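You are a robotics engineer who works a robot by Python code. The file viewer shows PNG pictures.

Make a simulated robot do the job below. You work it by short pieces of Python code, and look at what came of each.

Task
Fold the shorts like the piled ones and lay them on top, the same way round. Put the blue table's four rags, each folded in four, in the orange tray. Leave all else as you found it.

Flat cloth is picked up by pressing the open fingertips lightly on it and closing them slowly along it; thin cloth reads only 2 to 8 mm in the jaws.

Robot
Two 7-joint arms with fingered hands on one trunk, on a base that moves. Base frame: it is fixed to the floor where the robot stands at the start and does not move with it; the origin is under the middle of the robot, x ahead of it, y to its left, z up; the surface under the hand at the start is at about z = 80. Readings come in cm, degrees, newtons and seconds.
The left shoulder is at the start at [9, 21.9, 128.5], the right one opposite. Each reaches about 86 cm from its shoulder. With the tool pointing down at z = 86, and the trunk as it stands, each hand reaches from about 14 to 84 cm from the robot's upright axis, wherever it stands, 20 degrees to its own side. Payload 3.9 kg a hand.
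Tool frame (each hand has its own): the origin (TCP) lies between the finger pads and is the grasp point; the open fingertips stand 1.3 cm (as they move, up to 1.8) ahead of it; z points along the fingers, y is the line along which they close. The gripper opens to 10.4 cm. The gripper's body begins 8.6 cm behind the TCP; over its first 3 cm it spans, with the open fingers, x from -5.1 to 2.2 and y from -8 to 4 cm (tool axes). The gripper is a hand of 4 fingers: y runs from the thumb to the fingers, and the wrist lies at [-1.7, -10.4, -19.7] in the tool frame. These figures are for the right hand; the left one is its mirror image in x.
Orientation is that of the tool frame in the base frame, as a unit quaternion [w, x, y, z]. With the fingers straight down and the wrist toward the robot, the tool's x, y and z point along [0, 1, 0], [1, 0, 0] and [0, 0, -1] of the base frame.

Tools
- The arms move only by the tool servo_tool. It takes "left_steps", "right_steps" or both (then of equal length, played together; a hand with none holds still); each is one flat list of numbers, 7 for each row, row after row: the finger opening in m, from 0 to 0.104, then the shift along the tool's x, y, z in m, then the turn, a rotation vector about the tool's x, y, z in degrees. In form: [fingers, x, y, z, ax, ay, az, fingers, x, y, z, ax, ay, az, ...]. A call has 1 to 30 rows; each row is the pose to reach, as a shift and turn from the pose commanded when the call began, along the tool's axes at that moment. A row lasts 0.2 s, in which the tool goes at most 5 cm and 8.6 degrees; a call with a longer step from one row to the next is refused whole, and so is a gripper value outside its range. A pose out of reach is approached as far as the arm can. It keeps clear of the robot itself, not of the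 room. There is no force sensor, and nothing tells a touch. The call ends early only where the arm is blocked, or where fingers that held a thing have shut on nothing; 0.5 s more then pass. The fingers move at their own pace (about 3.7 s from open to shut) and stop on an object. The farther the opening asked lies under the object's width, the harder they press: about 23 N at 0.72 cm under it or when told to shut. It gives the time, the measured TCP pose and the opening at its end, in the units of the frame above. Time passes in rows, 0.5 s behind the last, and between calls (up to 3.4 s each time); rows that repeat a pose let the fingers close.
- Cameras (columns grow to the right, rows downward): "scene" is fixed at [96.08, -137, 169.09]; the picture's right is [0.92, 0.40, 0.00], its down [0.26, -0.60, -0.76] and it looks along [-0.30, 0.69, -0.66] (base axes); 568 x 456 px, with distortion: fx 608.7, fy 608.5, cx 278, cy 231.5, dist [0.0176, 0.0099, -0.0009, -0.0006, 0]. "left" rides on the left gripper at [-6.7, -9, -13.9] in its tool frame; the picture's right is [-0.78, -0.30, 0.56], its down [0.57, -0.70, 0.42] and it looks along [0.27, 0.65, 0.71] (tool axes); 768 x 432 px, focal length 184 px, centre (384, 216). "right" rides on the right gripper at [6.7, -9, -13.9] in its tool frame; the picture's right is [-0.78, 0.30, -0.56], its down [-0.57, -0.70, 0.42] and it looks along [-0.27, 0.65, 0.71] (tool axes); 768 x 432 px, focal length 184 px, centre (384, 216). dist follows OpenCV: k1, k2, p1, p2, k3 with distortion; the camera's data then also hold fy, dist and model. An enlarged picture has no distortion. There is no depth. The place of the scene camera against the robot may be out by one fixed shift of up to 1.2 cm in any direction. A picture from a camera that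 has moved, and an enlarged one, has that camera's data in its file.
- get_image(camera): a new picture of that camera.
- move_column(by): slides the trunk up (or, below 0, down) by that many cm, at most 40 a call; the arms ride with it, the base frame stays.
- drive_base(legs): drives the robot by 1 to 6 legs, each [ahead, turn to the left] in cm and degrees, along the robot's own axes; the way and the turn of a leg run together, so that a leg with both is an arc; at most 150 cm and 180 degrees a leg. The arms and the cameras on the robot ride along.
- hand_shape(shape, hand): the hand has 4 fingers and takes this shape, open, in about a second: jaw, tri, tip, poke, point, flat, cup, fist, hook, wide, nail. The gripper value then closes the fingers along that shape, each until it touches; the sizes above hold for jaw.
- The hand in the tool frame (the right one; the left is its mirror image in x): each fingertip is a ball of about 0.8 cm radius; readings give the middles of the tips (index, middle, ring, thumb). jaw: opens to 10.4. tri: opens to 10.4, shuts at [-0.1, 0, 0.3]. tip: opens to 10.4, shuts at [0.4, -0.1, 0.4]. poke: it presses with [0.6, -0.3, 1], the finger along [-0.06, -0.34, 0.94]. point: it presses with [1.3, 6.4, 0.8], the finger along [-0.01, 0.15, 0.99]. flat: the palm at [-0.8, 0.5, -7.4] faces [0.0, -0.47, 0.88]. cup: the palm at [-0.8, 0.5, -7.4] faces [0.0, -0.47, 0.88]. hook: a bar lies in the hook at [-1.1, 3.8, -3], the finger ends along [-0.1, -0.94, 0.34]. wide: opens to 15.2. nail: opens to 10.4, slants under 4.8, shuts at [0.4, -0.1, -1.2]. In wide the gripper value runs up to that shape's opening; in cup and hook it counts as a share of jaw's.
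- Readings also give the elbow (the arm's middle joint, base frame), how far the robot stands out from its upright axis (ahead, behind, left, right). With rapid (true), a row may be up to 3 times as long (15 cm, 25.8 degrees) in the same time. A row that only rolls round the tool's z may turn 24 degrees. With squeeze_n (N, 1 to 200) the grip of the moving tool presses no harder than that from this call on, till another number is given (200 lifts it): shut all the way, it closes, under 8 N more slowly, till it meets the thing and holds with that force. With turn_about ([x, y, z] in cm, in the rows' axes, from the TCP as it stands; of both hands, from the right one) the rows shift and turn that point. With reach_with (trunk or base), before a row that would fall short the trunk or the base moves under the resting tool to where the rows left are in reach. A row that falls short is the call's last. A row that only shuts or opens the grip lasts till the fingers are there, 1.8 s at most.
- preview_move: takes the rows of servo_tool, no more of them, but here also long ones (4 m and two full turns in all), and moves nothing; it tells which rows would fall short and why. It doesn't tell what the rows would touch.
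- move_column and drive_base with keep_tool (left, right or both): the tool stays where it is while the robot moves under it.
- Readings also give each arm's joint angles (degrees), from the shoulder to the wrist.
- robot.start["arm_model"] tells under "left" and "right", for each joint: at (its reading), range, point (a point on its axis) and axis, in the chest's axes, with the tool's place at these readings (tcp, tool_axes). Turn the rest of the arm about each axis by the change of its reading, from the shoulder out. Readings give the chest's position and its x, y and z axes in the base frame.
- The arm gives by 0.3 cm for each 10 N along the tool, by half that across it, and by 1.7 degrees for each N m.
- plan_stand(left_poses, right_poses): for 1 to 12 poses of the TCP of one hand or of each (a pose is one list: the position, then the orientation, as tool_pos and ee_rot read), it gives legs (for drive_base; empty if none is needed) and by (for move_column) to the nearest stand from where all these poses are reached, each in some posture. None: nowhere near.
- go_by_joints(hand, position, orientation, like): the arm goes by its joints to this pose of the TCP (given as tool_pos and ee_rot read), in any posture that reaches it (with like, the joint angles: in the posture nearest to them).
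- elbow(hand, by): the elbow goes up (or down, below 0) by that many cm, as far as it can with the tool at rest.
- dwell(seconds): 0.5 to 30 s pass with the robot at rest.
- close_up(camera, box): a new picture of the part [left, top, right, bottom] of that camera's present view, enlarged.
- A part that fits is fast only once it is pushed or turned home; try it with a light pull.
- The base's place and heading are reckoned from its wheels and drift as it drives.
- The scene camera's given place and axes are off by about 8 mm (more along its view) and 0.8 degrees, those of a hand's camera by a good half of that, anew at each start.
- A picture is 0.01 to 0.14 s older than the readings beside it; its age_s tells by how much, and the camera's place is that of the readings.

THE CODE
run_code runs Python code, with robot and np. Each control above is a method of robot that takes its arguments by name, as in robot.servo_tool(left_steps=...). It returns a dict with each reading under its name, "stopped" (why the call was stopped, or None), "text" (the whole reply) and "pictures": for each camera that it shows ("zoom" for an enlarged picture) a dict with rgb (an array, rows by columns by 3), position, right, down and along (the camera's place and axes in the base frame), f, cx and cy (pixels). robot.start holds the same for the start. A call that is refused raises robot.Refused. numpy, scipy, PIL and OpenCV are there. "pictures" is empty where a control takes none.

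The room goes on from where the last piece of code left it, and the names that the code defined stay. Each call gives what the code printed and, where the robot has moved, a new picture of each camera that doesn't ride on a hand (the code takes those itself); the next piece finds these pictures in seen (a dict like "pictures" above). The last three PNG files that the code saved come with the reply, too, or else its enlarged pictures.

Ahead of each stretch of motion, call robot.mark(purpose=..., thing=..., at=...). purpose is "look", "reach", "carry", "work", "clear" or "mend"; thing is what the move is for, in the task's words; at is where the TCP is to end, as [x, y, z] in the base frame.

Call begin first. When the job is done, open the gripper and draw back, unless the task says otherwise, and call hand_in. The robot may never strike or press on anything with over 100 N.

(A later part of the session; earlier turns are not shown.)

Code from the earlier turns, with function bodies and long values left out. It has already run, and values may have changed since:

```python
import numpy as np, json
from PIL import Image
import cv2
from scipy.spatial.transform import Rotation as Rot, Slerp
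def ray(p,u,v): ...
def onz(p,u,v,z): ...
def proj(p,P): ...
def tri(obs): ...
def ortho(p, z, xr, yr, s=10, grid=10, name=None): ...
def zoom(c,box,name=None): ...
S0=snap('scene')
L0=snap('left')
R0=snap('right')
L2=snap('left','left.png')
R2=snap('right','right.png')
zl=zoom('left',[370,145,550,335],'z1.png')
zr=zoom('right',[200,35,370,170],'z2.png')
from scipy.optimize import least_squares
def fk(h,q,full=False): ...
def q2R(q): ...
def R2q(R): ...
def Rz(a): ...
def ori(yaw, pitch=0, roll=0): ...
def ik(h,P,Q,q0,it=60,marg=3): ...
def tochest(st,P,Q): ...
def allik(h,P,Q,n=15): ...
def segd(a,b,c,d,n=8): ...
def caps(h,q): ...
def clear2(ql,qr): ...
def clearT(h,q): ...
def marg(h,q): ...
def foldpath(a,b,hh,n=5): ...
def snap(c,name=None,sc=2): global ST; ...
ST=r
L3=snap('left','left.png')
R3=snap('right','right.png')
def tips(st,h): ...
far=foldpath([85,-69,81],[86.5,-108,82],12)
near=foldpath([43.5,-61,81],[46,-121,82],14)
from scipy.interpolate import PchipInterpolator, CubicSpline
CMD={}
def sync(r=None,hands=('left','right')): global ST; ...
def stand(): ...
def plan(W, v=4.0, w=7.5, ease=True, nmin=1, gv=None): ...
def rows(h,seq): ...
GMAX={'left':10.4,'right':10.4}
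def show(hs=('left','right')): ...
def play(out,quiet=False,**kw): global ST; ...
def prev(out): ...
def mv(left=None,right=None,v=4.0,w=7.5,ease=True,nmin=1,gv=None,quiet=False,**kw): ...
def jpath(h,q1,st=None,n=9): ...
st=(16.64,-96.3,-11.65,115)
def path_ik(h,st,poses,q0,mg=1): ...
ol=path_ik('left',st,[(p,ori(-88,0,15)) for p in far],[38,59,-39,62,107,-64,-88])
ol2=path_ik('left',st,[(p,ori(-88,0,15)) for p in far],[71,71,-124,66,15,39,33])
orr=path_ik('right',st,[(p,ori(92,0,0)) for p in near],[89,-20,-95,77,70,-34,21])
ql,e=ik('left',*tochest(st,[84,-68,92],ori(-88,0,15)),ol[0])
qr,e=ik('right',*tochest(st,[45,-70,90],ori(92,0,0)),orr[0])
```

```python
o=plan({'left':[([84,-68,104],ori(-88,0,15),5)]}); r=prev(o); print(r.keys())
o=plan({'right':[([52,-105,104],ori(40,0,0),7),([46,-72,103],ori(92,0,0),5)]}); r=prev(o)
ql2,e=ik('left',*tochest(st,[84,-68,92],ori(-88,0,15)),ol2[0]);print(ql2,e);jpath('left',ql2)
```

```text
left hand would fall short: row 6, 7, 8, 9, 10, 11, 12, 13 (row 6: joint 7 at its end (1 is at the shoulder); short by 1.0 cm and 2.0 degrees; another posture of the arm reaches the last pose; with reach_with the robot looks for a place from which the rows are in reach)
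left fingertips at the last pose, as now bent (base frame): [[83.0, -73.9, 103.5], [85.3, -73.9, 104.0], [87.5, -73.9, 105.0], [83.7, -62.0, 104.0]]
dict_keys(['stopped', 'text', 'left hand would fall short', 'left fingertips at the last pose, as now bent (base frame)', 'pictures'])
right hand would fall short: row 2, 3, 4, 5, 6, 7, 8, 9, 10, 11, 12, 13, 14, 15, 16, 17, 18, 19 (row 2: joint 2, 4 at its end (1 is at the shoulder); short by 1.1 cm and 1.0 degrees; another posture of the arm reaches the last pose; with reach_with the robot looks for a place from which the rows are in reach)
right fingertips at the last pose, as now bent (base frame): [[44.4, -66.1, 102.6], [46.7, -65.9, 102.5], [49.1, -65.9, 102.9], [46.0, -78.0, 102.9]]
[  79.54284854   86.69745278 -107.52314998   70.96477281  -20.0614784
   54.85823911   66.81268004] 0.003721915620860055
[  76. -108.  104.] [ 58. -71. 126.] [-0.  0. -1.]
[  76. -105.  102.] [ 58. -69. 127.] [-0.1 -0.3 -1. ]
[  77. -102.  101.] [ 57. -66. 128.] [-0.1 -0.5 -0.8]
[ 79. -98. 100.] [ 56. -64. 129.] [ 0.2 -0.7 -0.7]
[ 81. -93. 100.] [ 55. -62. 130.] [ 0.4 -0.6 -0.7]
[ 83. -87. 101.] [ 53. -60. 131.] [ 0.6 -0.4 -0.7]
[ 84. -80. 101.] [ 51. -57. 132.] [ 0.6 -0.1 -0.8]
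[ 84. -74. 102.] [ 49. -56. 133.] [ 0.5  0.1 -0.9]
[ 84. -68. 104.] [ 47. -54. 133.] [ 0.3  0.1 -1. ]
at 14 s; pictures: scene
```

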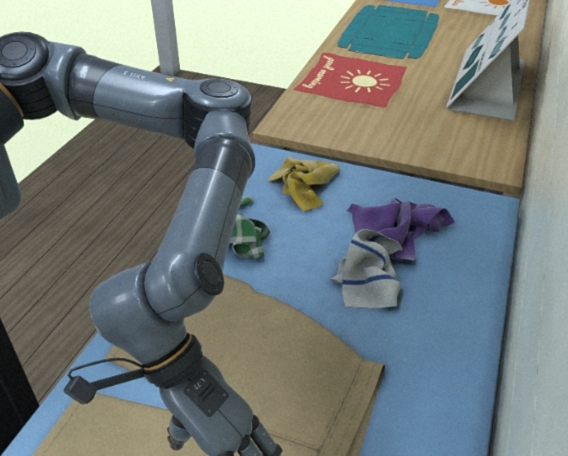

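```python
def goj(h,P,R,like=None):
    kw={} if like is None else {'like':[float(x) for x in like]}
    r=robot.go_by_joints(hand=h,position=[float(x) for x in P],orientation=R2q(R),**kw)
    if r['stopped']: print('STOPPED',r['stopped'])
    sync(r,[h]); show([h]); return r
def col(by,**kw):
    r=robot.move_column(by=by,**kw)
    if r['stopped']: print('STOPPED',r['stopped'])
    sync(r); return r
robot.mark(purpose='reach',thing='shorts',at=[84,-68,92])
goj('left',[84,-68,104],ori(-88,0,12),ql2)
robot.mark(purpose='reach',thing='shorts',at=[45,-68,90])
goj('right',[45,-68,102],ori(92,0,0),qr)
col(-12); show(); print(stand())
L4=snap('left','left.png');R4=snap('right','right.png');S4=snap('scene')
```

```text
left [83.95, -67.98, 104.0] err [0. 0. 0.] rot 0.0 gap 10.36 q [78, 84, -105, 67, -21, 59, 69] tipz [103.48 103.89 104.71 103.94]
right [44.95, -67.94, 101.99] err [0. 0. 0.] rot 0.0 gap 10.4 q [92, -1, -85, 101, 70, -44, 24] tipz [101.69 101.62 101.91 101.88]
left [83.99, -67.93, 92.12] err [0. 0. 0.] rot 0.0 gap 10.36 q [77, 84, -104, 66, -22, 59, 69] tipz [91.58 92.   92.82 92.07]
right [44.99, -67.99, 90.04] err [0. 0. 0.] rot 0.0 gap 10.4 q [91, -1, -84, 101, 70, -45, 23] tipz [89.74 89.67 89.96 89.93]
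(16.39, -96.23, np.float64(-11.648158940645509), 115.26)
at 25 s; pictures: scene, left.png, right.png
```

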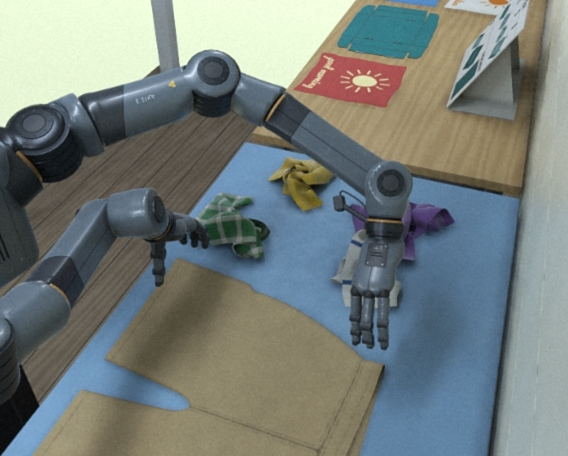

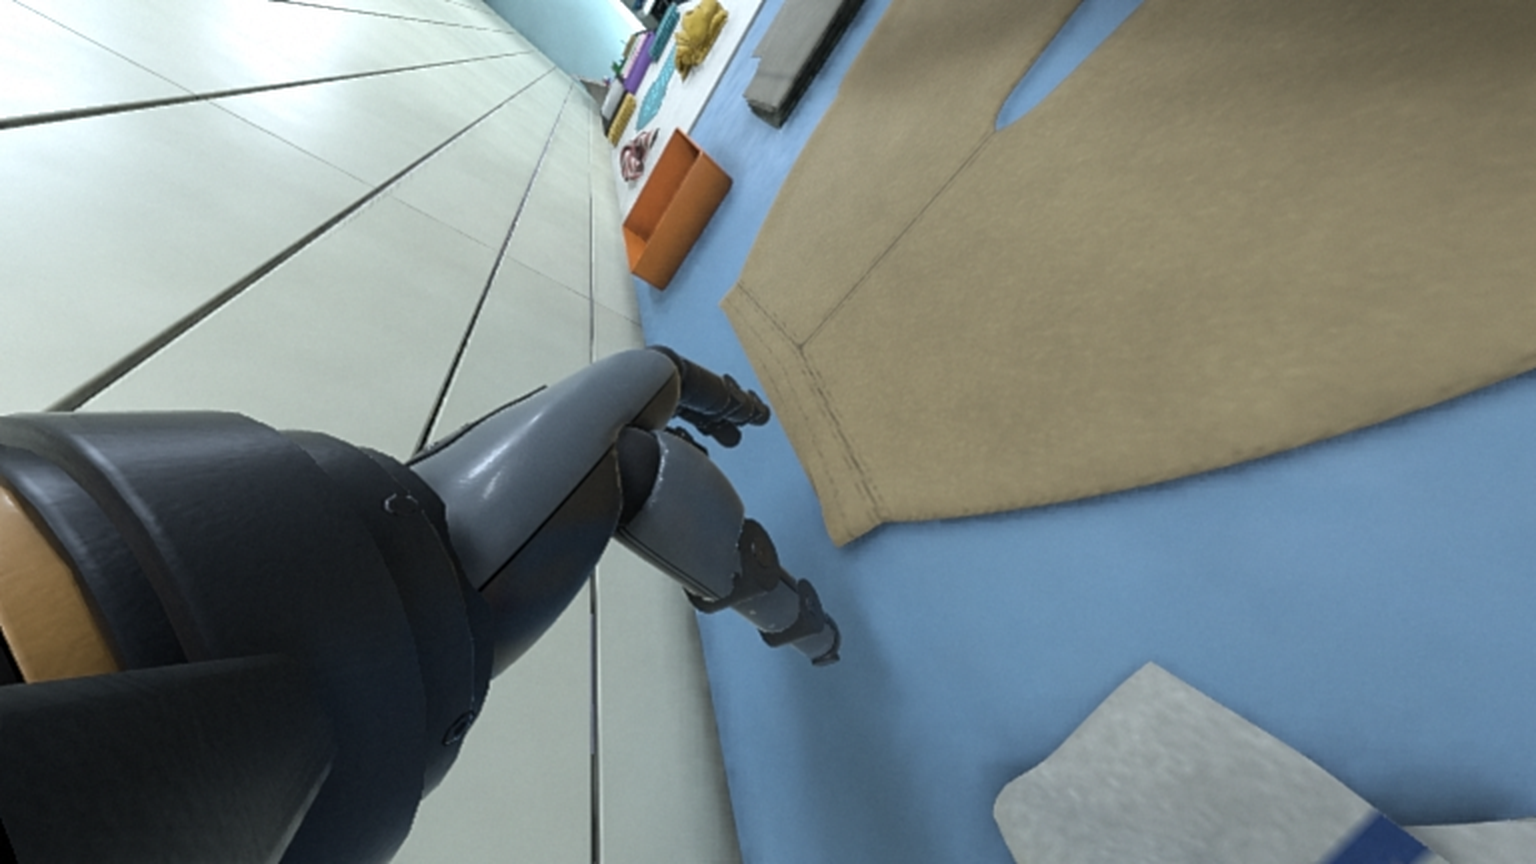

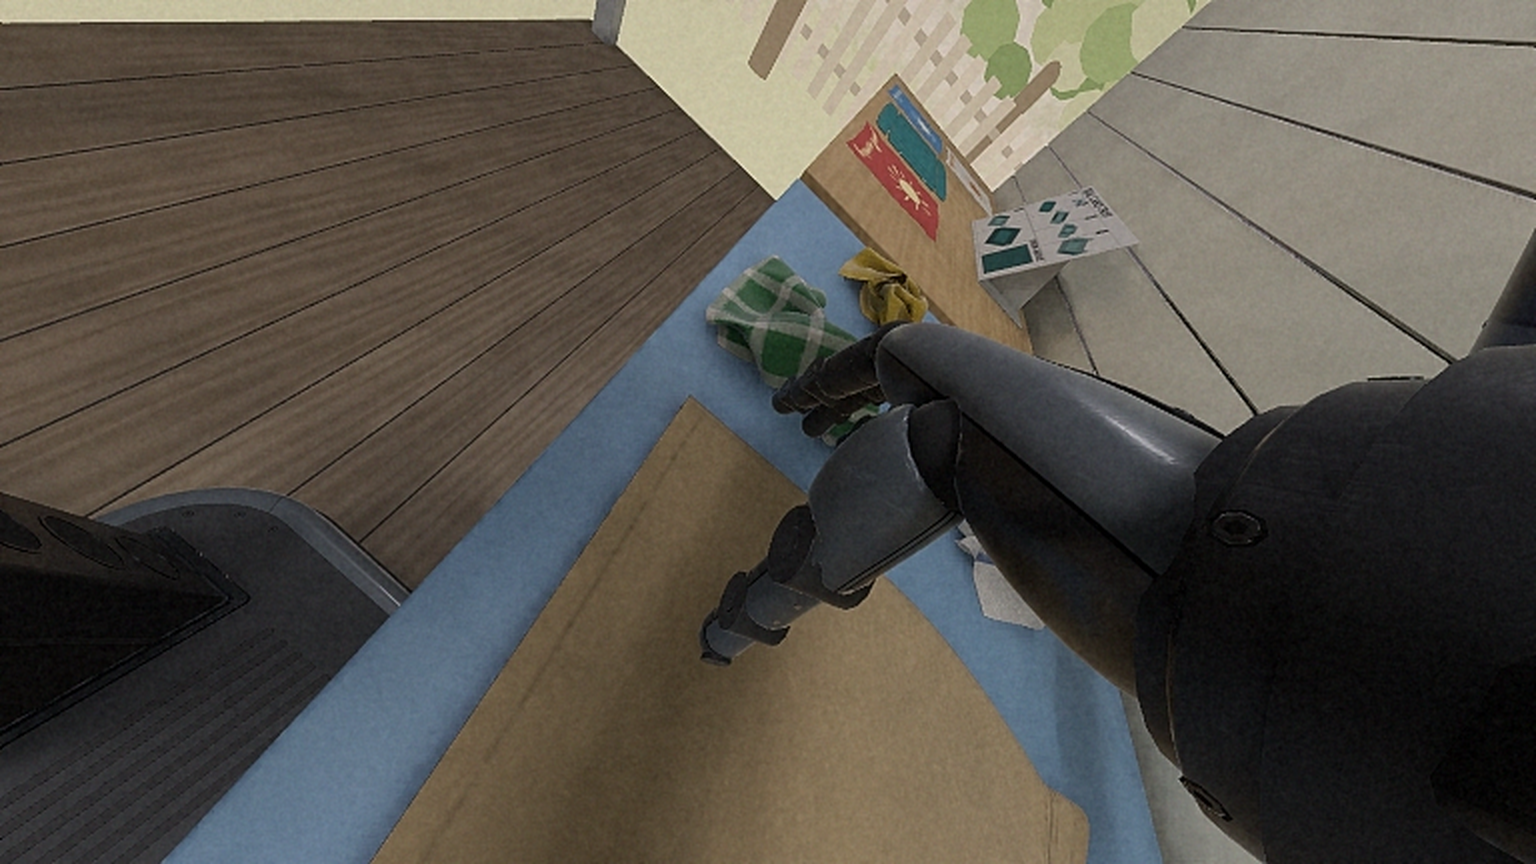

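```python
ST4=ST
def mark_pts(p,Ps,r_cm=0.8):
    im=p['rgb'].copy()
    for P in Ps:
        u,v=proj(p,P); d=(np.array(P)-p['position'])@p['along']
        cv2.circle(im,(int(round(u)),int(round(v))),int(round(p['f']*r_cm/d)),(255,0,0),1)
    return im
za=zoom('scene',[330,290,430,390]); zb=zoom('scene',[135,205,235,305])
Image.fromarray(np.hstack([mark_pts(za,tips(ST,'left')),mark_pts(zb,tips(ST,'right'))])).save('z1.png')
zc=zoom('left',[320,180,480,350]); zd=zoom('right',[290,180,450,350])
Image.fromarray(np.hstack([mark_pts(zc,tips(ST,'left')),mark_pts(zd,tips(ST,'right'))])).save('z2.png')
z=zoom('left',[355,0,445,75],'z3.png')
print({k:v for k,v in za.items() if k!='rgb'})
```

```text
{'position': array([  96.07, -136.99,  169.09]), 'right': array([0.9182, 0.396 , 0.    ]), 'down': array([ 0.2596, -0.602 , -0.7551]), 'along': array([-0.299 ,  0.6934, -0.6556]), 'f': 2760.1, 'cx': -178.5, 'cy': -265.4, 'age_s': 0.031}
at 25 s; pictures: z1.png, z2.png, z3.png
```

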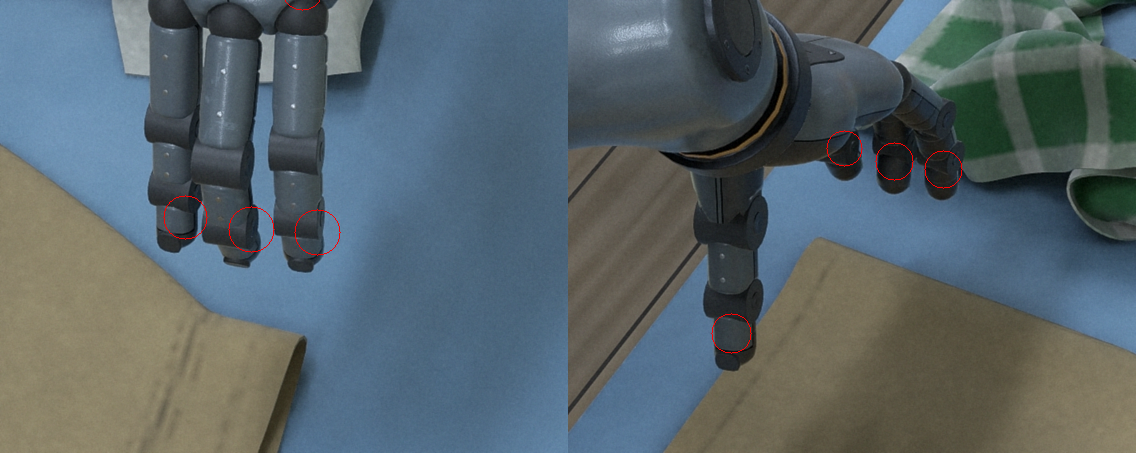

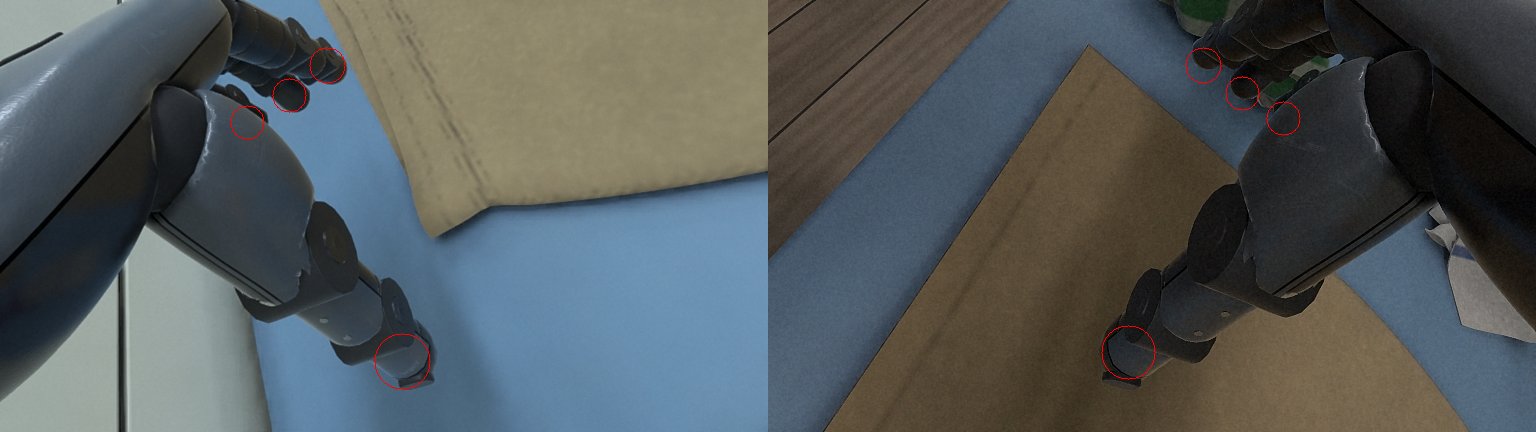

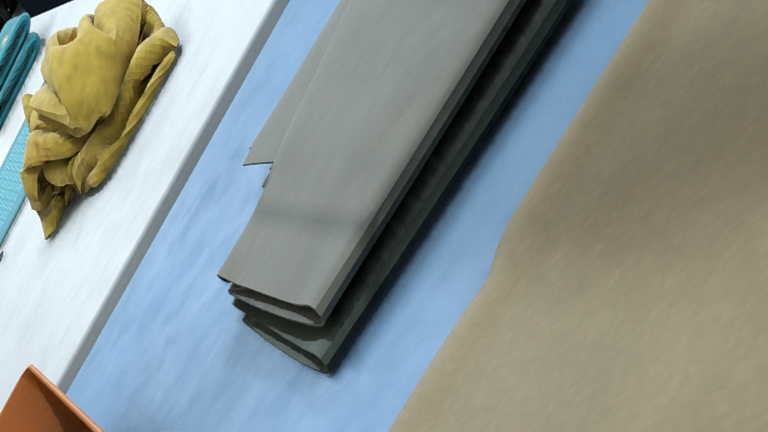

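```python
def enh(im,box,sc=3,g=0.6):
    a=im[box[1]:box[3],box[0]:box[2]].astype(float); a=(a/np.percentile(a,99.5)).clip(0,1)**g*255
    return cv2.resize(a.astype(np.uint8),None,fx=sc,fy=sc,interpolation=cv2.INTER_CUBIC)
Image.fromarray(enh(zr['rgb'],[150,200,650,432],3,0.7)).save('z1.png')
z=zoom('left',[365,15,425,70]);Image.fromarray(enh(z['rgb'],[0,0,768,432],2,0.7)).save('z2.png')
Image.fromarray(enh(zl['rgb'],[280,20,580,160],5,1.0)).save('z3.png')
```

```text
at 25 s; pictures: z1.png, z2.png, z3.png
```

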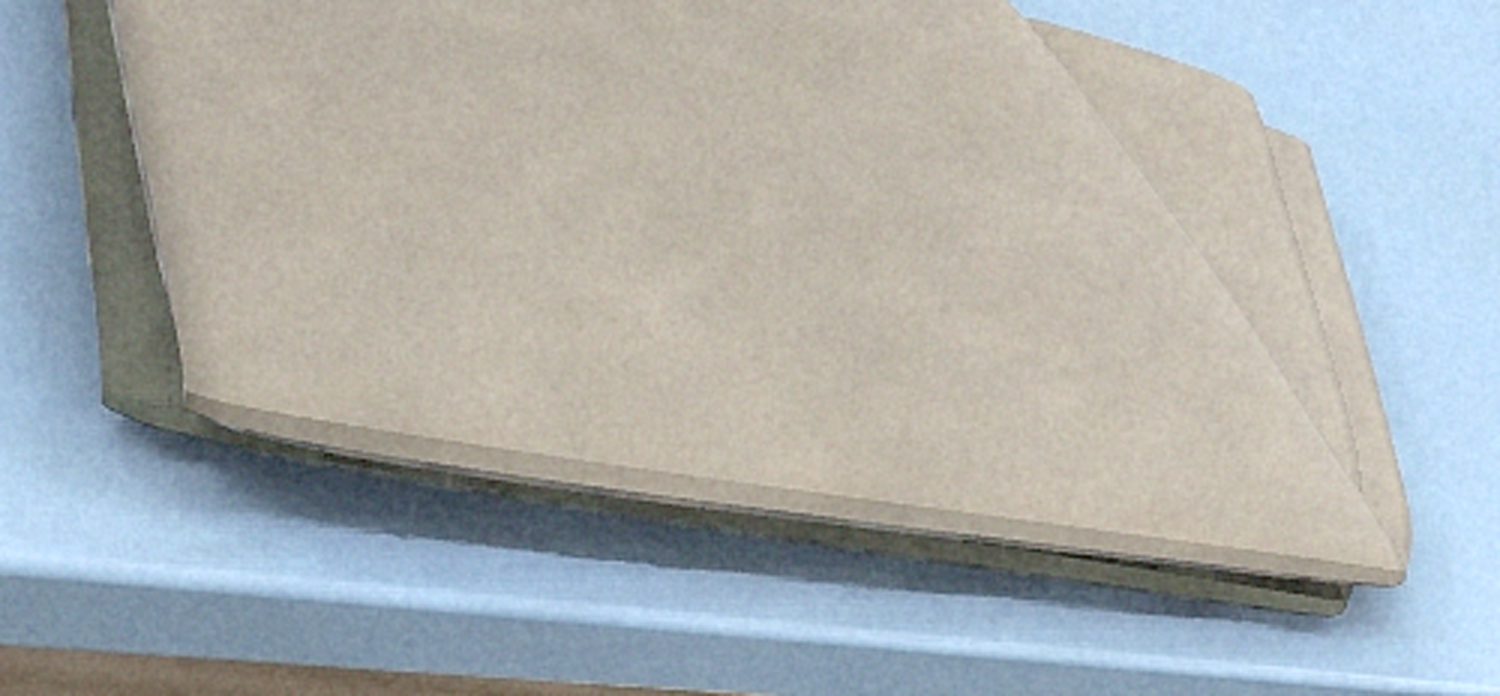

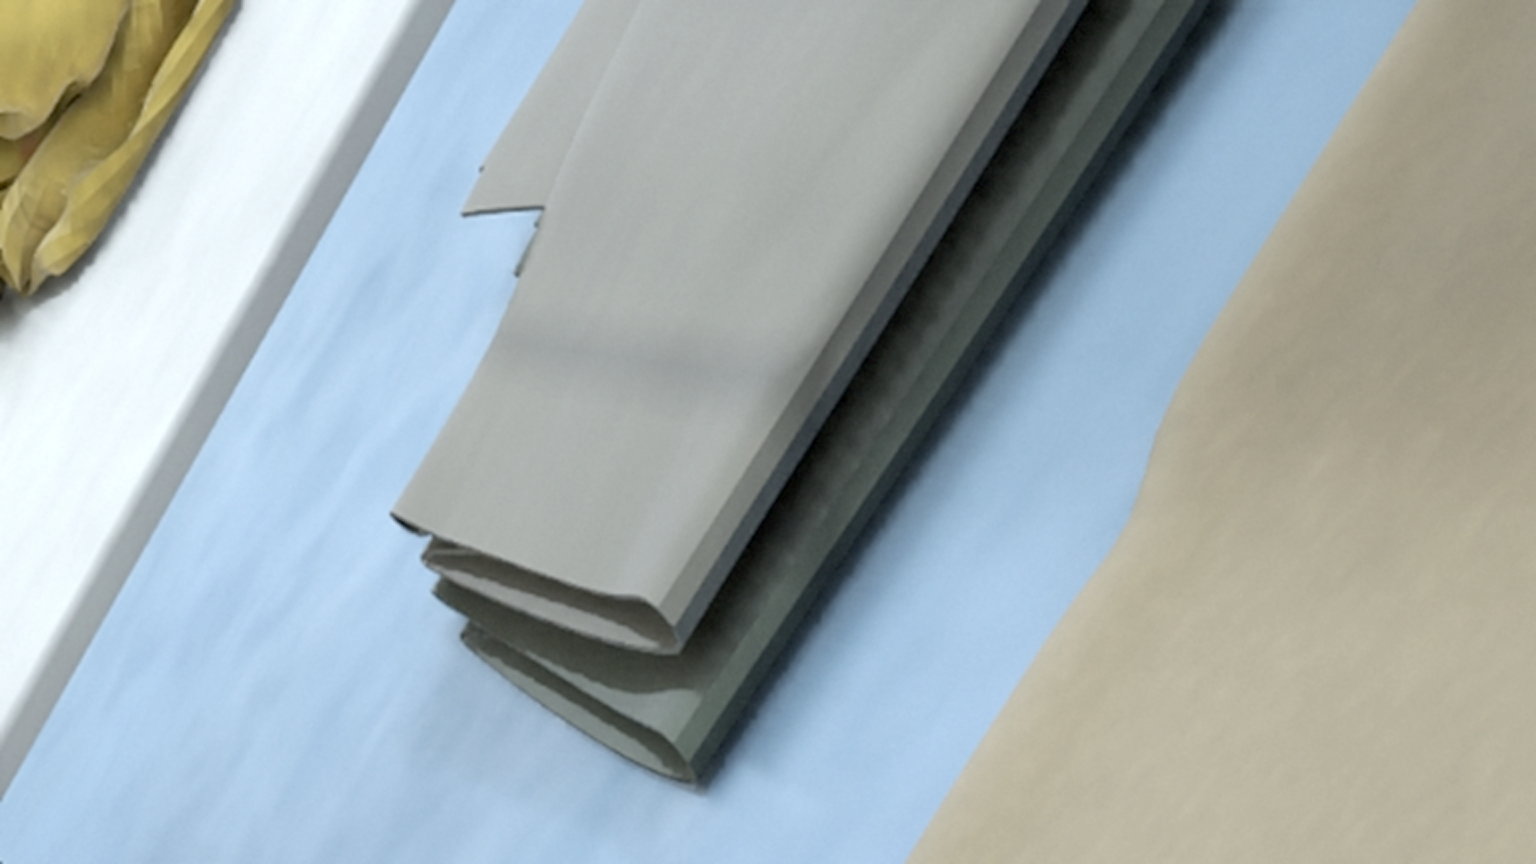

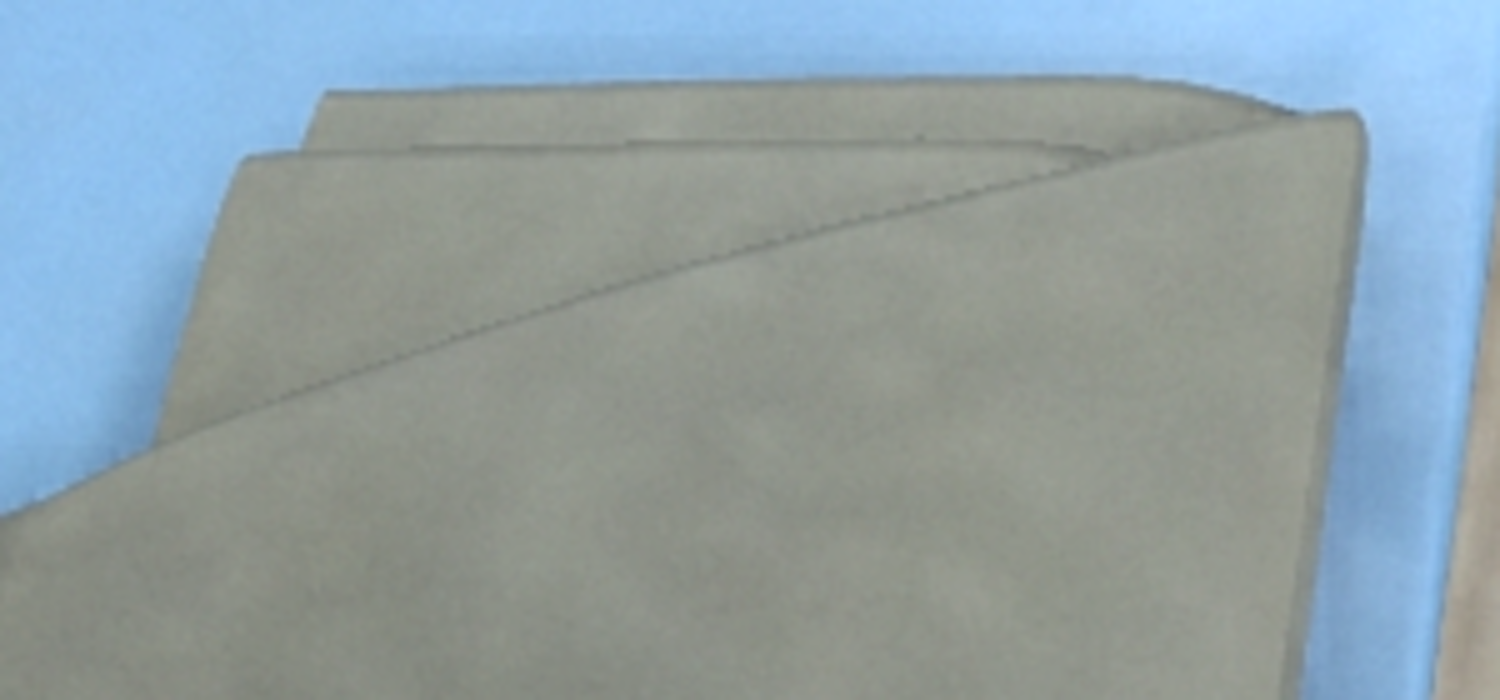

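```python
PIC=dict(S0=(S0,'scene',0),L0=(L0,'left',0),R0=(R0,'right',0),L2=(L2,'left',2),R2=(R2,'right',2),L3=(L3,'left',3),R3=(R3,'right',3),L4=(L4,'left',3),R4=(R4,'right',3),za=(za,'scene',0),zb=(zb,'scene',0),zc=(zc,'left',3),zd=(zd,'right',3))
OBS={
'wmid':dict(S0=(642,897),L3=(736,641),R3=(270,61),L4=(801,346)),
'wleft':dict(S0=(769,730),L3=(609,701),L4=(841,546),R4=(1089,820)),
'nleft':dict(S0=(724,715),L3=(617,737),L4=(884,522),R4=(1048,787)),
'wright':dict(L3=(824,480),R3=(534,168),L4=(721,304),L2=(596,620)),
'nright':dict(L3=(843,503),R3=(521,187),L4=(739,282)),
'crotch':dict(S0=(379,811),L4=(996,130),R0=(995,623)),
'hleft':dict(S0=(357,517),R0=(843,691),R4=(690,395)),
'hright':dict(R3=(411,603),L2=(956,724),R2=(341,251),R0=(1131,823)),
'hil':dict(S0=(211,718),R0=(995,763)),'hir':dict(S0=(164,781),R0=(1027,775)),
'Tnl':dict(S0=(494,286),R0=(272,527),R4=(802,177)),
'Tfl':dict(S0=(1039,398),R0=(699,186),L0=(812,305)),
'Tnr':dict(L2=(1113,172),R2=(822,347),R3=(948,726)),
'Tfr':dict(L2=(700,279),L3=(1098,29)),
'Wn':dict(S0=(507,267),R0=(178,487)),'Wf':dict(S0=(1044,375),R0=(675,163),L0=(789,328)),
'white':dict(S0=(794,613),L4=(1151,662),L3=(540,787)),
'red':dict(S0=(772,213),R0=(245,59),L0=(733,661),R4=(935,241)),
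'trnl':dict(L3=(1103,338),R3=(708,305),L4=(680,129)),
'trfl':dict(L3=(888,263),R3=(735,207),L4=(633,272)),
'trfr':dict(L3=(1057,78),R3=(863,300),L2=(665,322),R2=(655,35)),
'trnr':dict(L3=(1403,40),L2=(752,308),R2=(683,113)),
'pfl':dict(L3=(1236,501),R3=(628,376),R2=(430,90)),
'pfr':dict(L3=(1494,270),R3=(774,438),L2=(801,401),R2=(608,156)),
'pnl':dict(L2=(1017,633),R2=(465,285),R3=(523,672)),
'pnr':dict(L2=(1068,327),R2=(717,315),R3=(826,701)),
'wx':dict(L3=(841,215),R3=(765,173),L4=(592,298)),'wx2':dict(L3=(779,95),R3=(823,71),L4=(377,190)),
}
OBS['trnl'].pop('L4')
tl=tips(ST4,'left');tr=tips(ST4,'right')
KN=[('za',tl[0],(176,232),8),('za',tl[1],(239,244),8),('za',tl[2],(303,249),8),('zb',tr[0],(843-568,163),6),('zb',tr[1],(893-568,176),6),('zb',tr[2],(941-568,182),6),('zb',tr[3],(735-568,349),6),
    ('zc',tl[1],(292,96),2),('zc',tl[0],(330,69),3),('zc',tl[3],(408,361),5),('zd',tr[1],(1246-768,84),2),('zd',tr[0],(1207-768,57),3),('zd',tr[3],(1131-768,355),5)]
def corr(p,c6,drift=None,ext=None):
    q=dict(p); A=np.array([p['right'],p['down'],p['along']]).T
    pos=np.array(p['position'])+A@c6[:3]; A=A@Rot.from_rotvec(np.radians(c6[3:])).as_matrix()
    if ext is not None: pos=pos+ext[:3]; A=Rot.from_rotvec(np.radians(ext[3:])).as_matrix()@A
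    if drift is not None:
        c,d=drift; R=Rz(d[2]); pos=R@(pos-c)+c+[d[0],d[1],0]; A=R@A
    q['position']=pos;q['right'],q['down'],q['along']=A.T; return q
names=list(OBS); hp=['L0','R0','L2','R2','L3','R3','L4','R4']
X0=np.array([tri([(PIC[k][0],u/2,v/2) for k,(u,v) in OBS[n].items()])[0] for n in names])
def unpack(x):
    C={'scene':x[0:6],'left':x[6:12],'right':x[12:18]}; D={0:(np.zeros(3),x[18:21]),2:(np.array([3,-91,0.]),x[21:24]),3:None}
    E={k:x[25+6*i:31+6*i] for i,k in enumerate(hp)}
    P={k:corr(p,C[c],None if c=='scene' else D[s],E.get(k)) for k,(p,c,s) in PIC.items()}
    return C,P,x[24],x[25+6*len(hp):].reshape(-1,3)
def resid(x,verbose=False):
    C,P,zt,X=unpack(x); r=[]
    for n,Xn in zip(names,X):
        for k,(u,v) in OBS[n].items():
            e=proj(P[k],Xn)-[u/2,v/2]; r+=list(e/0.7)
            if verbose and np.abs(e).max()>1.3: print(n,k,e.round(1))
        if n[0]=='T': r.append((Xn[2]-zt)/0.1)
        if n in('crotch','hil','hir','hleft','wmid'): r.append((Xn[2]-zt-0.5)/0.3)
    for k,Pt,uv,s in KN: r+=list((proj(P[k],Pt)-uv)/s)
    r+=list(x[0:3]/1.5)+list(x[3:6]/0.8)+list(x[6:9]/0.3)+list(x[9:12]/0.4)+list(x[12:15]/0.3)+list(x[15:18]/0.4)+list(x[18:21]/[2,2,1.5])+list(x[21:24]/[1,1,1])
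    r+=list((x[25:25+6*len(hp)].reshape(-1,6)/[.2,.2,.2,.25,.25,.25]).ravel())
    return np.array(r)
x0=np.r_[np.zeros(24),80,np.zeros(6*len(hp)),X0.ravel()]
sol=least_squares(resid,x0,loss='soft_l1'); x=sol.x; resid(x,True)
CAL,Pc,zt,X=unpack(x); print({k:v.round(2) for k,v in CAL.items()},x[18:24].round(2),'table',zt)
print(x[25:25+48].reshape(-1,6).round(2))
PT=dict(zip(names,X))
for n in names: print(n,PT[n].round(1))
```

```text
wmid S0 [-1.7  0.7]
wmid L3 [-1.8  0.2]
wleft L3 [-0.  -1.5]
wleft R4 [-0.2 -1.5]
nleft L4 [ 5.6 -0.1]
wright R3 [-0.1  1.3]
crotch S0 [0.9 1.3]
Tnl R4 [-1.5  0.6]
white S0 [-50.1  -0.4]
white L3 [12.3 36.3]
wx2 L3 [ 0.6 -1.4]
wx2 R3 [ -7.2 -18.8]
wx2 L4 [59.5  1.9]
{'scene': array([ 0.82,  0.81, -0.71,  0.74, -0.37, -0.25]), 'left': array([-0.25, -0.05, -0.43,  0.11,  0.34,  0.04]), 'right': array([-0.08,  0.3 ,  0.76, -0.08, -0.15, -0.58])} [ 0.12  0.34  0.26 -0.12  0.01  0.11] table 80.03511307246637
[[ 0.01  0.01  0.05  0.01 -0.1   0.05]
 [-0.01 -0.01  0.42 -0.06 -0.15 -0.05]
 [-0.07  0.05  0.11  0.04  0.08 -0.26]
 [ 0.06 -0.05 -0.05  0.06 -0.18  0.19]
 [-0.18 -0.1   0.07  0.05  0.01  0.31]
 [ 0.04  0.23  0.01 -0.   -0.04 -0.1 ]
 [ 0.33  0.03 -0.01  0.09  0.1  -0.09]
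 [ 0.07  0.27 -0.68 -0.47 -0.13  0.73]]
wmid [ 82.5 -88.1  80.6]
wleft [ 87.4 -68.8  81.5]
nleft [ 83.2 -68.3  80.6]
wright [  89.6 -107.7   80.9]
nright [  85.8 -108.    80.6]
crotch [ 60.  -89.6  80.5]
hleft [ 39.3 -58.8  80.7]
hright [  42.7 -122.3   80.8]
hil [ 40.8 -87.   80.4]
hir [ 41.3 -94.2  80.5]
Tnl [ 31.9 -10.5  80.1]
Tfl [103.1  -6.9  80. ]
Tnr [  41.1 -180.1   80. ]
Tfr [ 112.2 -176.2   80. ]
Wn [31.7 -5.7 80.3]
Wf [103.1  -1.5  79.7]
white [ 76.6 -57.5  80.7]
red [61.4 22.3 80.8]
trnl [  78.1 -132.3   86.8]
trfl [ 101.1 -131.    87.1]
trfr [ 103.7 -158.9   86.5]
trnr [  79.5 -159.    87.2]
pfl [  66.3 -127.9   82.7]
pfr [  67.4 -146.7   83. ]
pnl [  40.1 -130.4   82.2]
pnr [  41.4 -157.2   83. ]
wx [ 110.7 -132.9   90.2]
wx2 [ 100.8 -128.5  108. ]
at 25 s; pictures: none, as the robot has not moved
```

```python
OBS['white'].pop('L3'); OBS['white']['S0']=(690,613); OBS['wx2'].pop('L4'); OBS['nleft'].pop('L4')
OBS.pop('white'); names=list(OBS)
X0=np.array([PT[n] for n in names]); x0=np.r_[x[:25+48],X0.ravel()]
sol=least_squares(resid,x0,loss='soft_l1'); x=sol.x; resid(x,True)
CAL,Pc,zt,X=unpack(x); print({k:v.round(2) for k,v in CAL.items()},x[18:24].round(2),'table',zt)
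print(x[25:25+48].reshape(-1,6).round(2))
PT=dict(zip(names,X))
for n in names[:14]: print(n,PT[n].round(1))
CAL={k:v.copy() for k,v in CAL.items()}
_snap=snap
def snap(c,name=None,sc=2):
    p=_snap(c,name,sc); return corr(p,CAL[c])
def zoom(c,box,name=None):
    p=robot.close_up(camera=c,box=[int(b) for b in box])['pictures']['zoom']
    if name: Image.fromarray(p['rgb']).save(name)
    return corr(p,CAL[c])
a=corr(L4,CAL['left']);b=corr(R4,CAL['right'])
print(onz(a,841/2,546/2,81.),onz(a,884/2,522/2,80.6),onz(b,690/2,395/2,80.6))
Image.fromarray(np.hstack([ortho(a,80.6,(55,100),(-115,-55),s=12,grid=5),ortho(b,80.6,(30,75),(-95,-45),s=12,grid=5)])).save('o1.png')
```

```text
wmid S0 [-2.   0.6]
wmid L3 [-1.6  0.4]
Tnl R4 [-1.4  0.5]
{'scene': array([ 0.63,  0.6 , -0.88,  0.62, -0.25, -0.06]), 'left': array([-0.23, -0.09, -0.48,  0.05,  0.29,  0.  ]), 'right': array([-0.05,  0.3 ,  0.77, -0.1 , -0.2 , -0.5 ])} [ 0.5   0.23  0.05 -0.08  0.02  0.  ] table 80.12171839408758
[[ 0.02  0.    0.05  0.01 -0.1   0.02]
 [-0.01 -0.    0.45 -0.1  -0.16 -0.02]
 [-0.08  0.05  0.08  0.08  0.05 -0.32]
 [ 0.07 -0.05 -0.06  0.05 -0.14  0.21]
 [-0.04 -0.03 -0.   -0.08  0.1   0.13]
 [ 0.01  0.09  0.04  0.08 -0.02 -0.19]
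 [ 0.02  0.05  0.11 -0.04 -0.01  0.02]
 [ 0.11  0.42 -0.96 -0.31 -0.19  0.56]]
wmid [ 82.4 -88.4  80.7]
wleft [ 87.4 -68.9  81.2]
nleft [ 83.2 -68.2  80.4]
wright [  89.5 -107.9   81.1]
nright [  85.7 -108.2   80.8]
crotch [ 59.8 -89.6  80.7]
hleft [ 39.4 -58.9  80.8]
hright [  42.6 -122.4   80.8]
hil [ 40.8 -87.   80.5]
hir [ 41.3 -94.2  80.6]
Tnl [ 32.2 -10.7  80.1]
Tfl [103.4  -7.4  80.1]
Tnr [  40.9 -180.    80.1]
Tfr [ 112.1 -176.3   80.1]
[ 87.38525699 -68.91311411  81.        ] [ 83.68808163 -68.78596306  80.6       ] [ 39.44240683 -58.16544977  80.6       ]
at 25 s; pictures: o1.png
```

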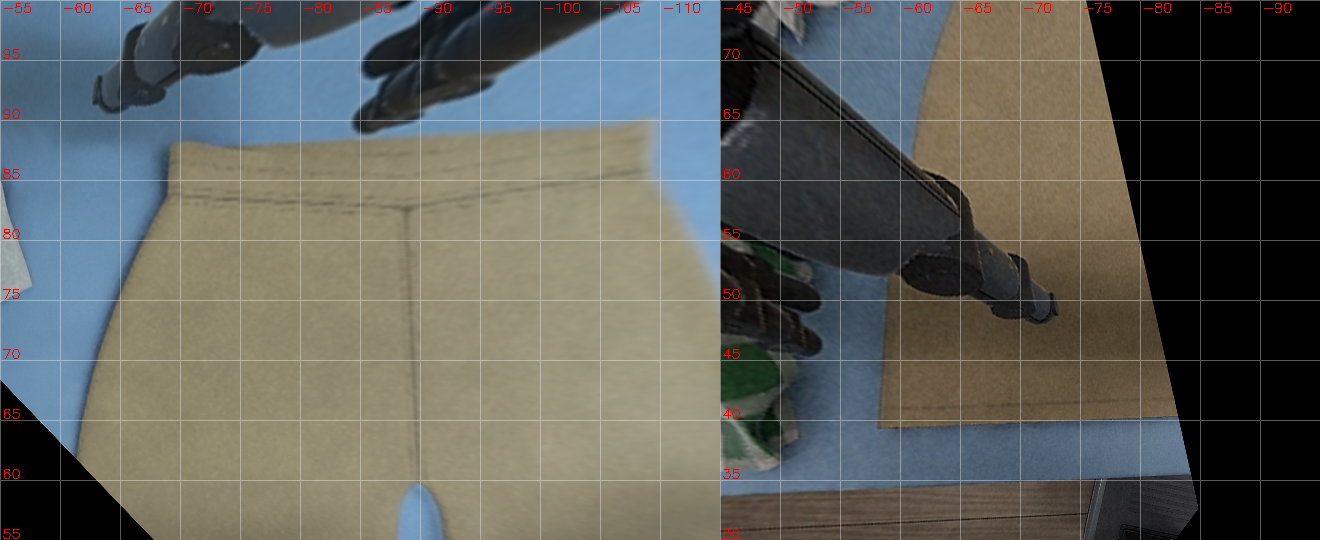

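```python
robot.mark(purpose='reach',thing='shorts',at=[84.4,-70,82])
RL=ori(-87,0,6);RR=ori(90,0,0)
o=plan({'left':[([84.4,-70.0,83.6],RL,3.2)],'right':[([42.6,-60.0,84.2],RR,3.2)]},v=2,nmin=13)
r=prev(o)
if 'fall short' not in r['text'].replace('no row would fall short',''):
    play(o); print(ST['left_fingertips'],ST['right_fingertips'])
    L5=snap('left','left.png');R5=snap('right','right.png')
```

```text
right hand would fall short: row 8, 9, 10, 11, 12, 13 (row 8: the arm would meet the robot's body; short by 0.9 cm and 0.0 degrees; no clear posture reaches the last pose from here; it does with the tool turned by [15.0, 0.0, 0.0] degrees about the base axes; with reach_with the robot looks for a place from which the rows are in reach)
left fingertips at the last pose, as now bent (base frame): [[83.6, -76.0, 83.1], [85.9, -76.0, 83.2], [88.2, -75.9, 83.9], [84.1, -64.1, 83.4]]
right fingertips at the last pose, as now bent (base frame): [[41.4, -54.1, 83.9], [43.7, -54.0, 83.8], [46.1, -54.0, 84.2], [42.6, -66.0, 84.1]]
at 25 s; pictures: scene
```

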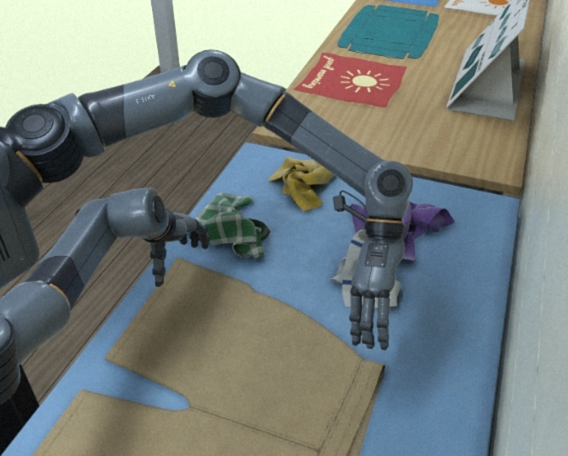

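```python
for P,R_ in [([42.6,-60.0,81.3],(90,10,0)),([42.6,-60.0,81.3],(90,15,0)),([42.6,-60.0,81.3],(90,20,0)),([42.6,-60.0,81.3],(75,10,0)),([42.6,-60.0,81.3],(60,0,0)),([42.6,-60.0,81.3],(75,10,-10)),([42.6,-60.0,81.3],(90,10,10)),([45,-60.5,81.3],(90,10,0)),([42.6,-60.0,81.3],(45,0,0)),([42.6,-60.0,81.3],(60,5,-10))]:
    o=plan({'right':[(P,ori(*R_),3.2)]},v=2,nmin=8)
    N=len(o['right']); r=robot.preview_move(right_steps=rows('right',o['right'])); print(P,R_,r['text'].split('\n')[0][:200])
```

```text
[42.6, -60.0, 81.3] (90, 10, 0) right hand would fall short: row 7, 8, 9 (row 7: the arm would meet the robot's body; short by 1.7 cm and 1.0 degrees; no clear posture reaches the last pose from here; it does with the base -10.0 cm 
[42.6, -60.0, 81.3] (90, 15, 0) every row is in reach
[42.6, -60.0, 81.3] (90, 20, 0) every row is in reach
[42.6, -60.0, 81.3] (75, 10, 0) right hand would fall short: row 7, 8, 9 (row 7: the arm would meet the robot's body; short by 1.5 cm and 2.0 degrees; no clear posture reaches the last pose from here; it does with the base -10.0 cm 
[42.6, -60.0, 81.3] (60, 0, 0) right hand would fall short: row 5, 6, 7, 8, 9 (row 5: the arm would meet the robot's body; short by 1.6 cm and 4.0 degrees; no clear posture reaches the last pose from here; it does with the tool tur
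[42.6, -60.0, 81.3] (75, 10, -10) right hand would fall short: row 6, 7, 8, 9 (row 6: the arm would meet the robot's body; short by 1.4 cm and 3.0 degrees; no clear posture reaches the last pose from here; it does with the base -10.0 
[42.6, -60.0, 81.3] (90, 10, 10) right hand would fall short: row 7, 8, 9 (row 7: the arm would meet the robot's body; short by 1.5 cm and 2.0 degrees; the last pose is in reach with the trunk moved by -10.0 cm; with reach_with the r
[45, -60.5, 81.3] (90, 10, 0) right hand would fall short: row 7, 8 (row 7: the arm would meet the robot's body; short by 1.4 cm and 1.0 degrees; the last pose is in reach with the trunk moved by -5.0 cm; with reach_with the robot
[42.6, -60.0, 81.3] (45, 0, 0) right hand would fall short: row 5, 6, 7, 8, 9 (row 5: the arm would meet the robot's body; short by 1.6 cm and 6.0 degrees; no clear posture reaches the last pose from here; with reach_with the robot
[42.6, -60.0, 81.3] (60, 5, -10) right hand would fall short: row 5, 6, 7, 8, 9 (row 5: the arm would meet the robot's body; short by 1.5 cm and 4.0 degrees; no clear posture reaches the last pose from here; it does with the tool tur
at 25 s; pictures: scene
```

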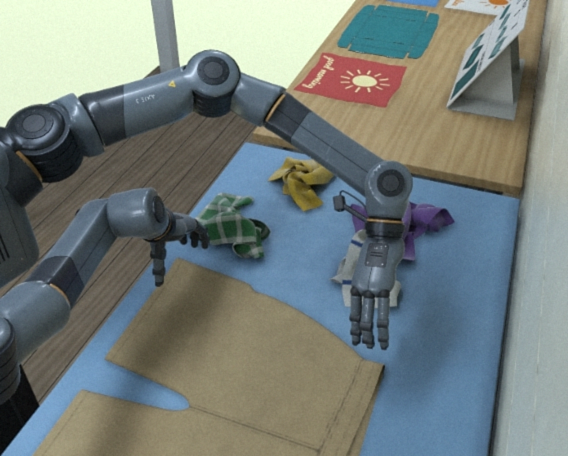

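```python
for hd,pitch in [(-11.65,15),(-11.65,10),(-3,0),(-1,0),(1,0)]:
    st=(16.4,-96.2,hd,115.26)
    q,e=ik('right',*tochest(st,[42.6,-60,81.3],ori(90,pitch,0)),ST['right_joint angles'],marg=1)
    q2,e2=ik('left',*tochest(st,[86.5,-107.5,82.5],ori(-87,0,20)),ST['left_joint angles'],marg=1)
    print(hd,pitch,q.round(0),round(e,1),q2.round(0),round(e2,1))
```

```text
-11.65 15 [ 73. -14. -97.  84.  40. -27.  34.] 0.0 [  83.   36. -108.   56.  -33.   24.  100.] 0.0
-11.65 10 [ 79. -16. -96.  83.  48. -30.  33.] 0.0 [  83.   36. -108.   56.  -33.   24.  100.] 0.0
-3 0 [ 84. -12. -94.  84.  57. -40.  34.] 0.0 [  82.   19. -106.   39.  -31.   32.   95.] 0.0
-1 0 [ 84. -10. -94.  86.  56. -40.  36.] 0.0 [  82.   14. -105.   34.  -30.   34.   94.] 0.0
1 0 [ 83.  -8. -94.  87.  54. -40.  38.] 0.0 [  82.    9. -105.   27.  -29.   37.   92.] 0.0
at 25 s; pictures: none, as the robot has not moved
```

```python
def drive(legs,**kw):
    r=robot.drive_base(legs=legs,**kw)
    if r['stopped']: print('STOPPED',r['stopped'])
    sync(r); print(r['robot x, y, heading'],np.round(stand(),2)); return r
def ok(o):
    N=len(next(iter(o.values()))); idx=np.unique(np.linspace(0,N-1,min(N,30)).round().astype(int))
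    r=robot.preview_move(**{h+'_steps':rows(h,[o[h][i] for i in idx]) for h in o})
    if 'would fall short' in r['text']:
        print('\n'.join(l for l in r['text'].split('\n') if 'fall short' in l)); return False
    return True
robot.mark(purpose='reach',thing='shorts',at=[84.4,-70,82])
drive([[0,8.5]],keep_tool='left'); show()
o=plan({'left':[([84.4,-70.0,83.6],RL,3.2)],'right':[([42.6,-60.0,84.2],RR,3.2)]},v=2,nmin=13)
if ok(o):
    play(o); print(ST['left_fingertips'],ST['right_fingertips'])
    L5=snap('left','left.png');R5=snap('right','right.png')
```

```text
[16.28, -96.16, -3.4] [ 16.51 -96.25  -3.16 115.27]
left [84.05, -68.01, 91.96] err [0. 0. 0.] rot 0.0 gap 10.36 q [80, 69, -103, 57, -23, 62, 71] tipz [91.41 91.83 92.65 91.92]
right [40.61, -64.07, 89.94] err [0. 0. 0.] rot 0.0 gap 10.4 q [91, -1, -85, 101, 70, -45, 23] tipz [89.65 89.59 89.9  89.82]
left [84.44, -69.96, 83.64] err [0.04 0.04 0.04] rot 0.2 gap 3.16 q [73, 56, -104, 43, -19, 64, 70] tipz [83.16 83.29 83.94 83.37]
right [42.61, -60.03, 84.26] err [ 0.01 -0.03  0.06] rot 0.2 gap 5.8 q [94, -11, -94, 87, 63, -37, 38] tipz [83.85 83.81 84.29 84.02]
[[-0.91, 2.26, 0.39], [1.14, 2.32, 0.47], [3.24, 2.37, 0.03], [0.0, -2.4, 0.27]] [[0.97, 2.35, 0.41], [-1.13, 2.44, 0.45], [-3.23, 2.36, -0.03], [-0.03, -4.62, 0.25]]
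at 31 s; pictures: scene, left.png, right.png
```

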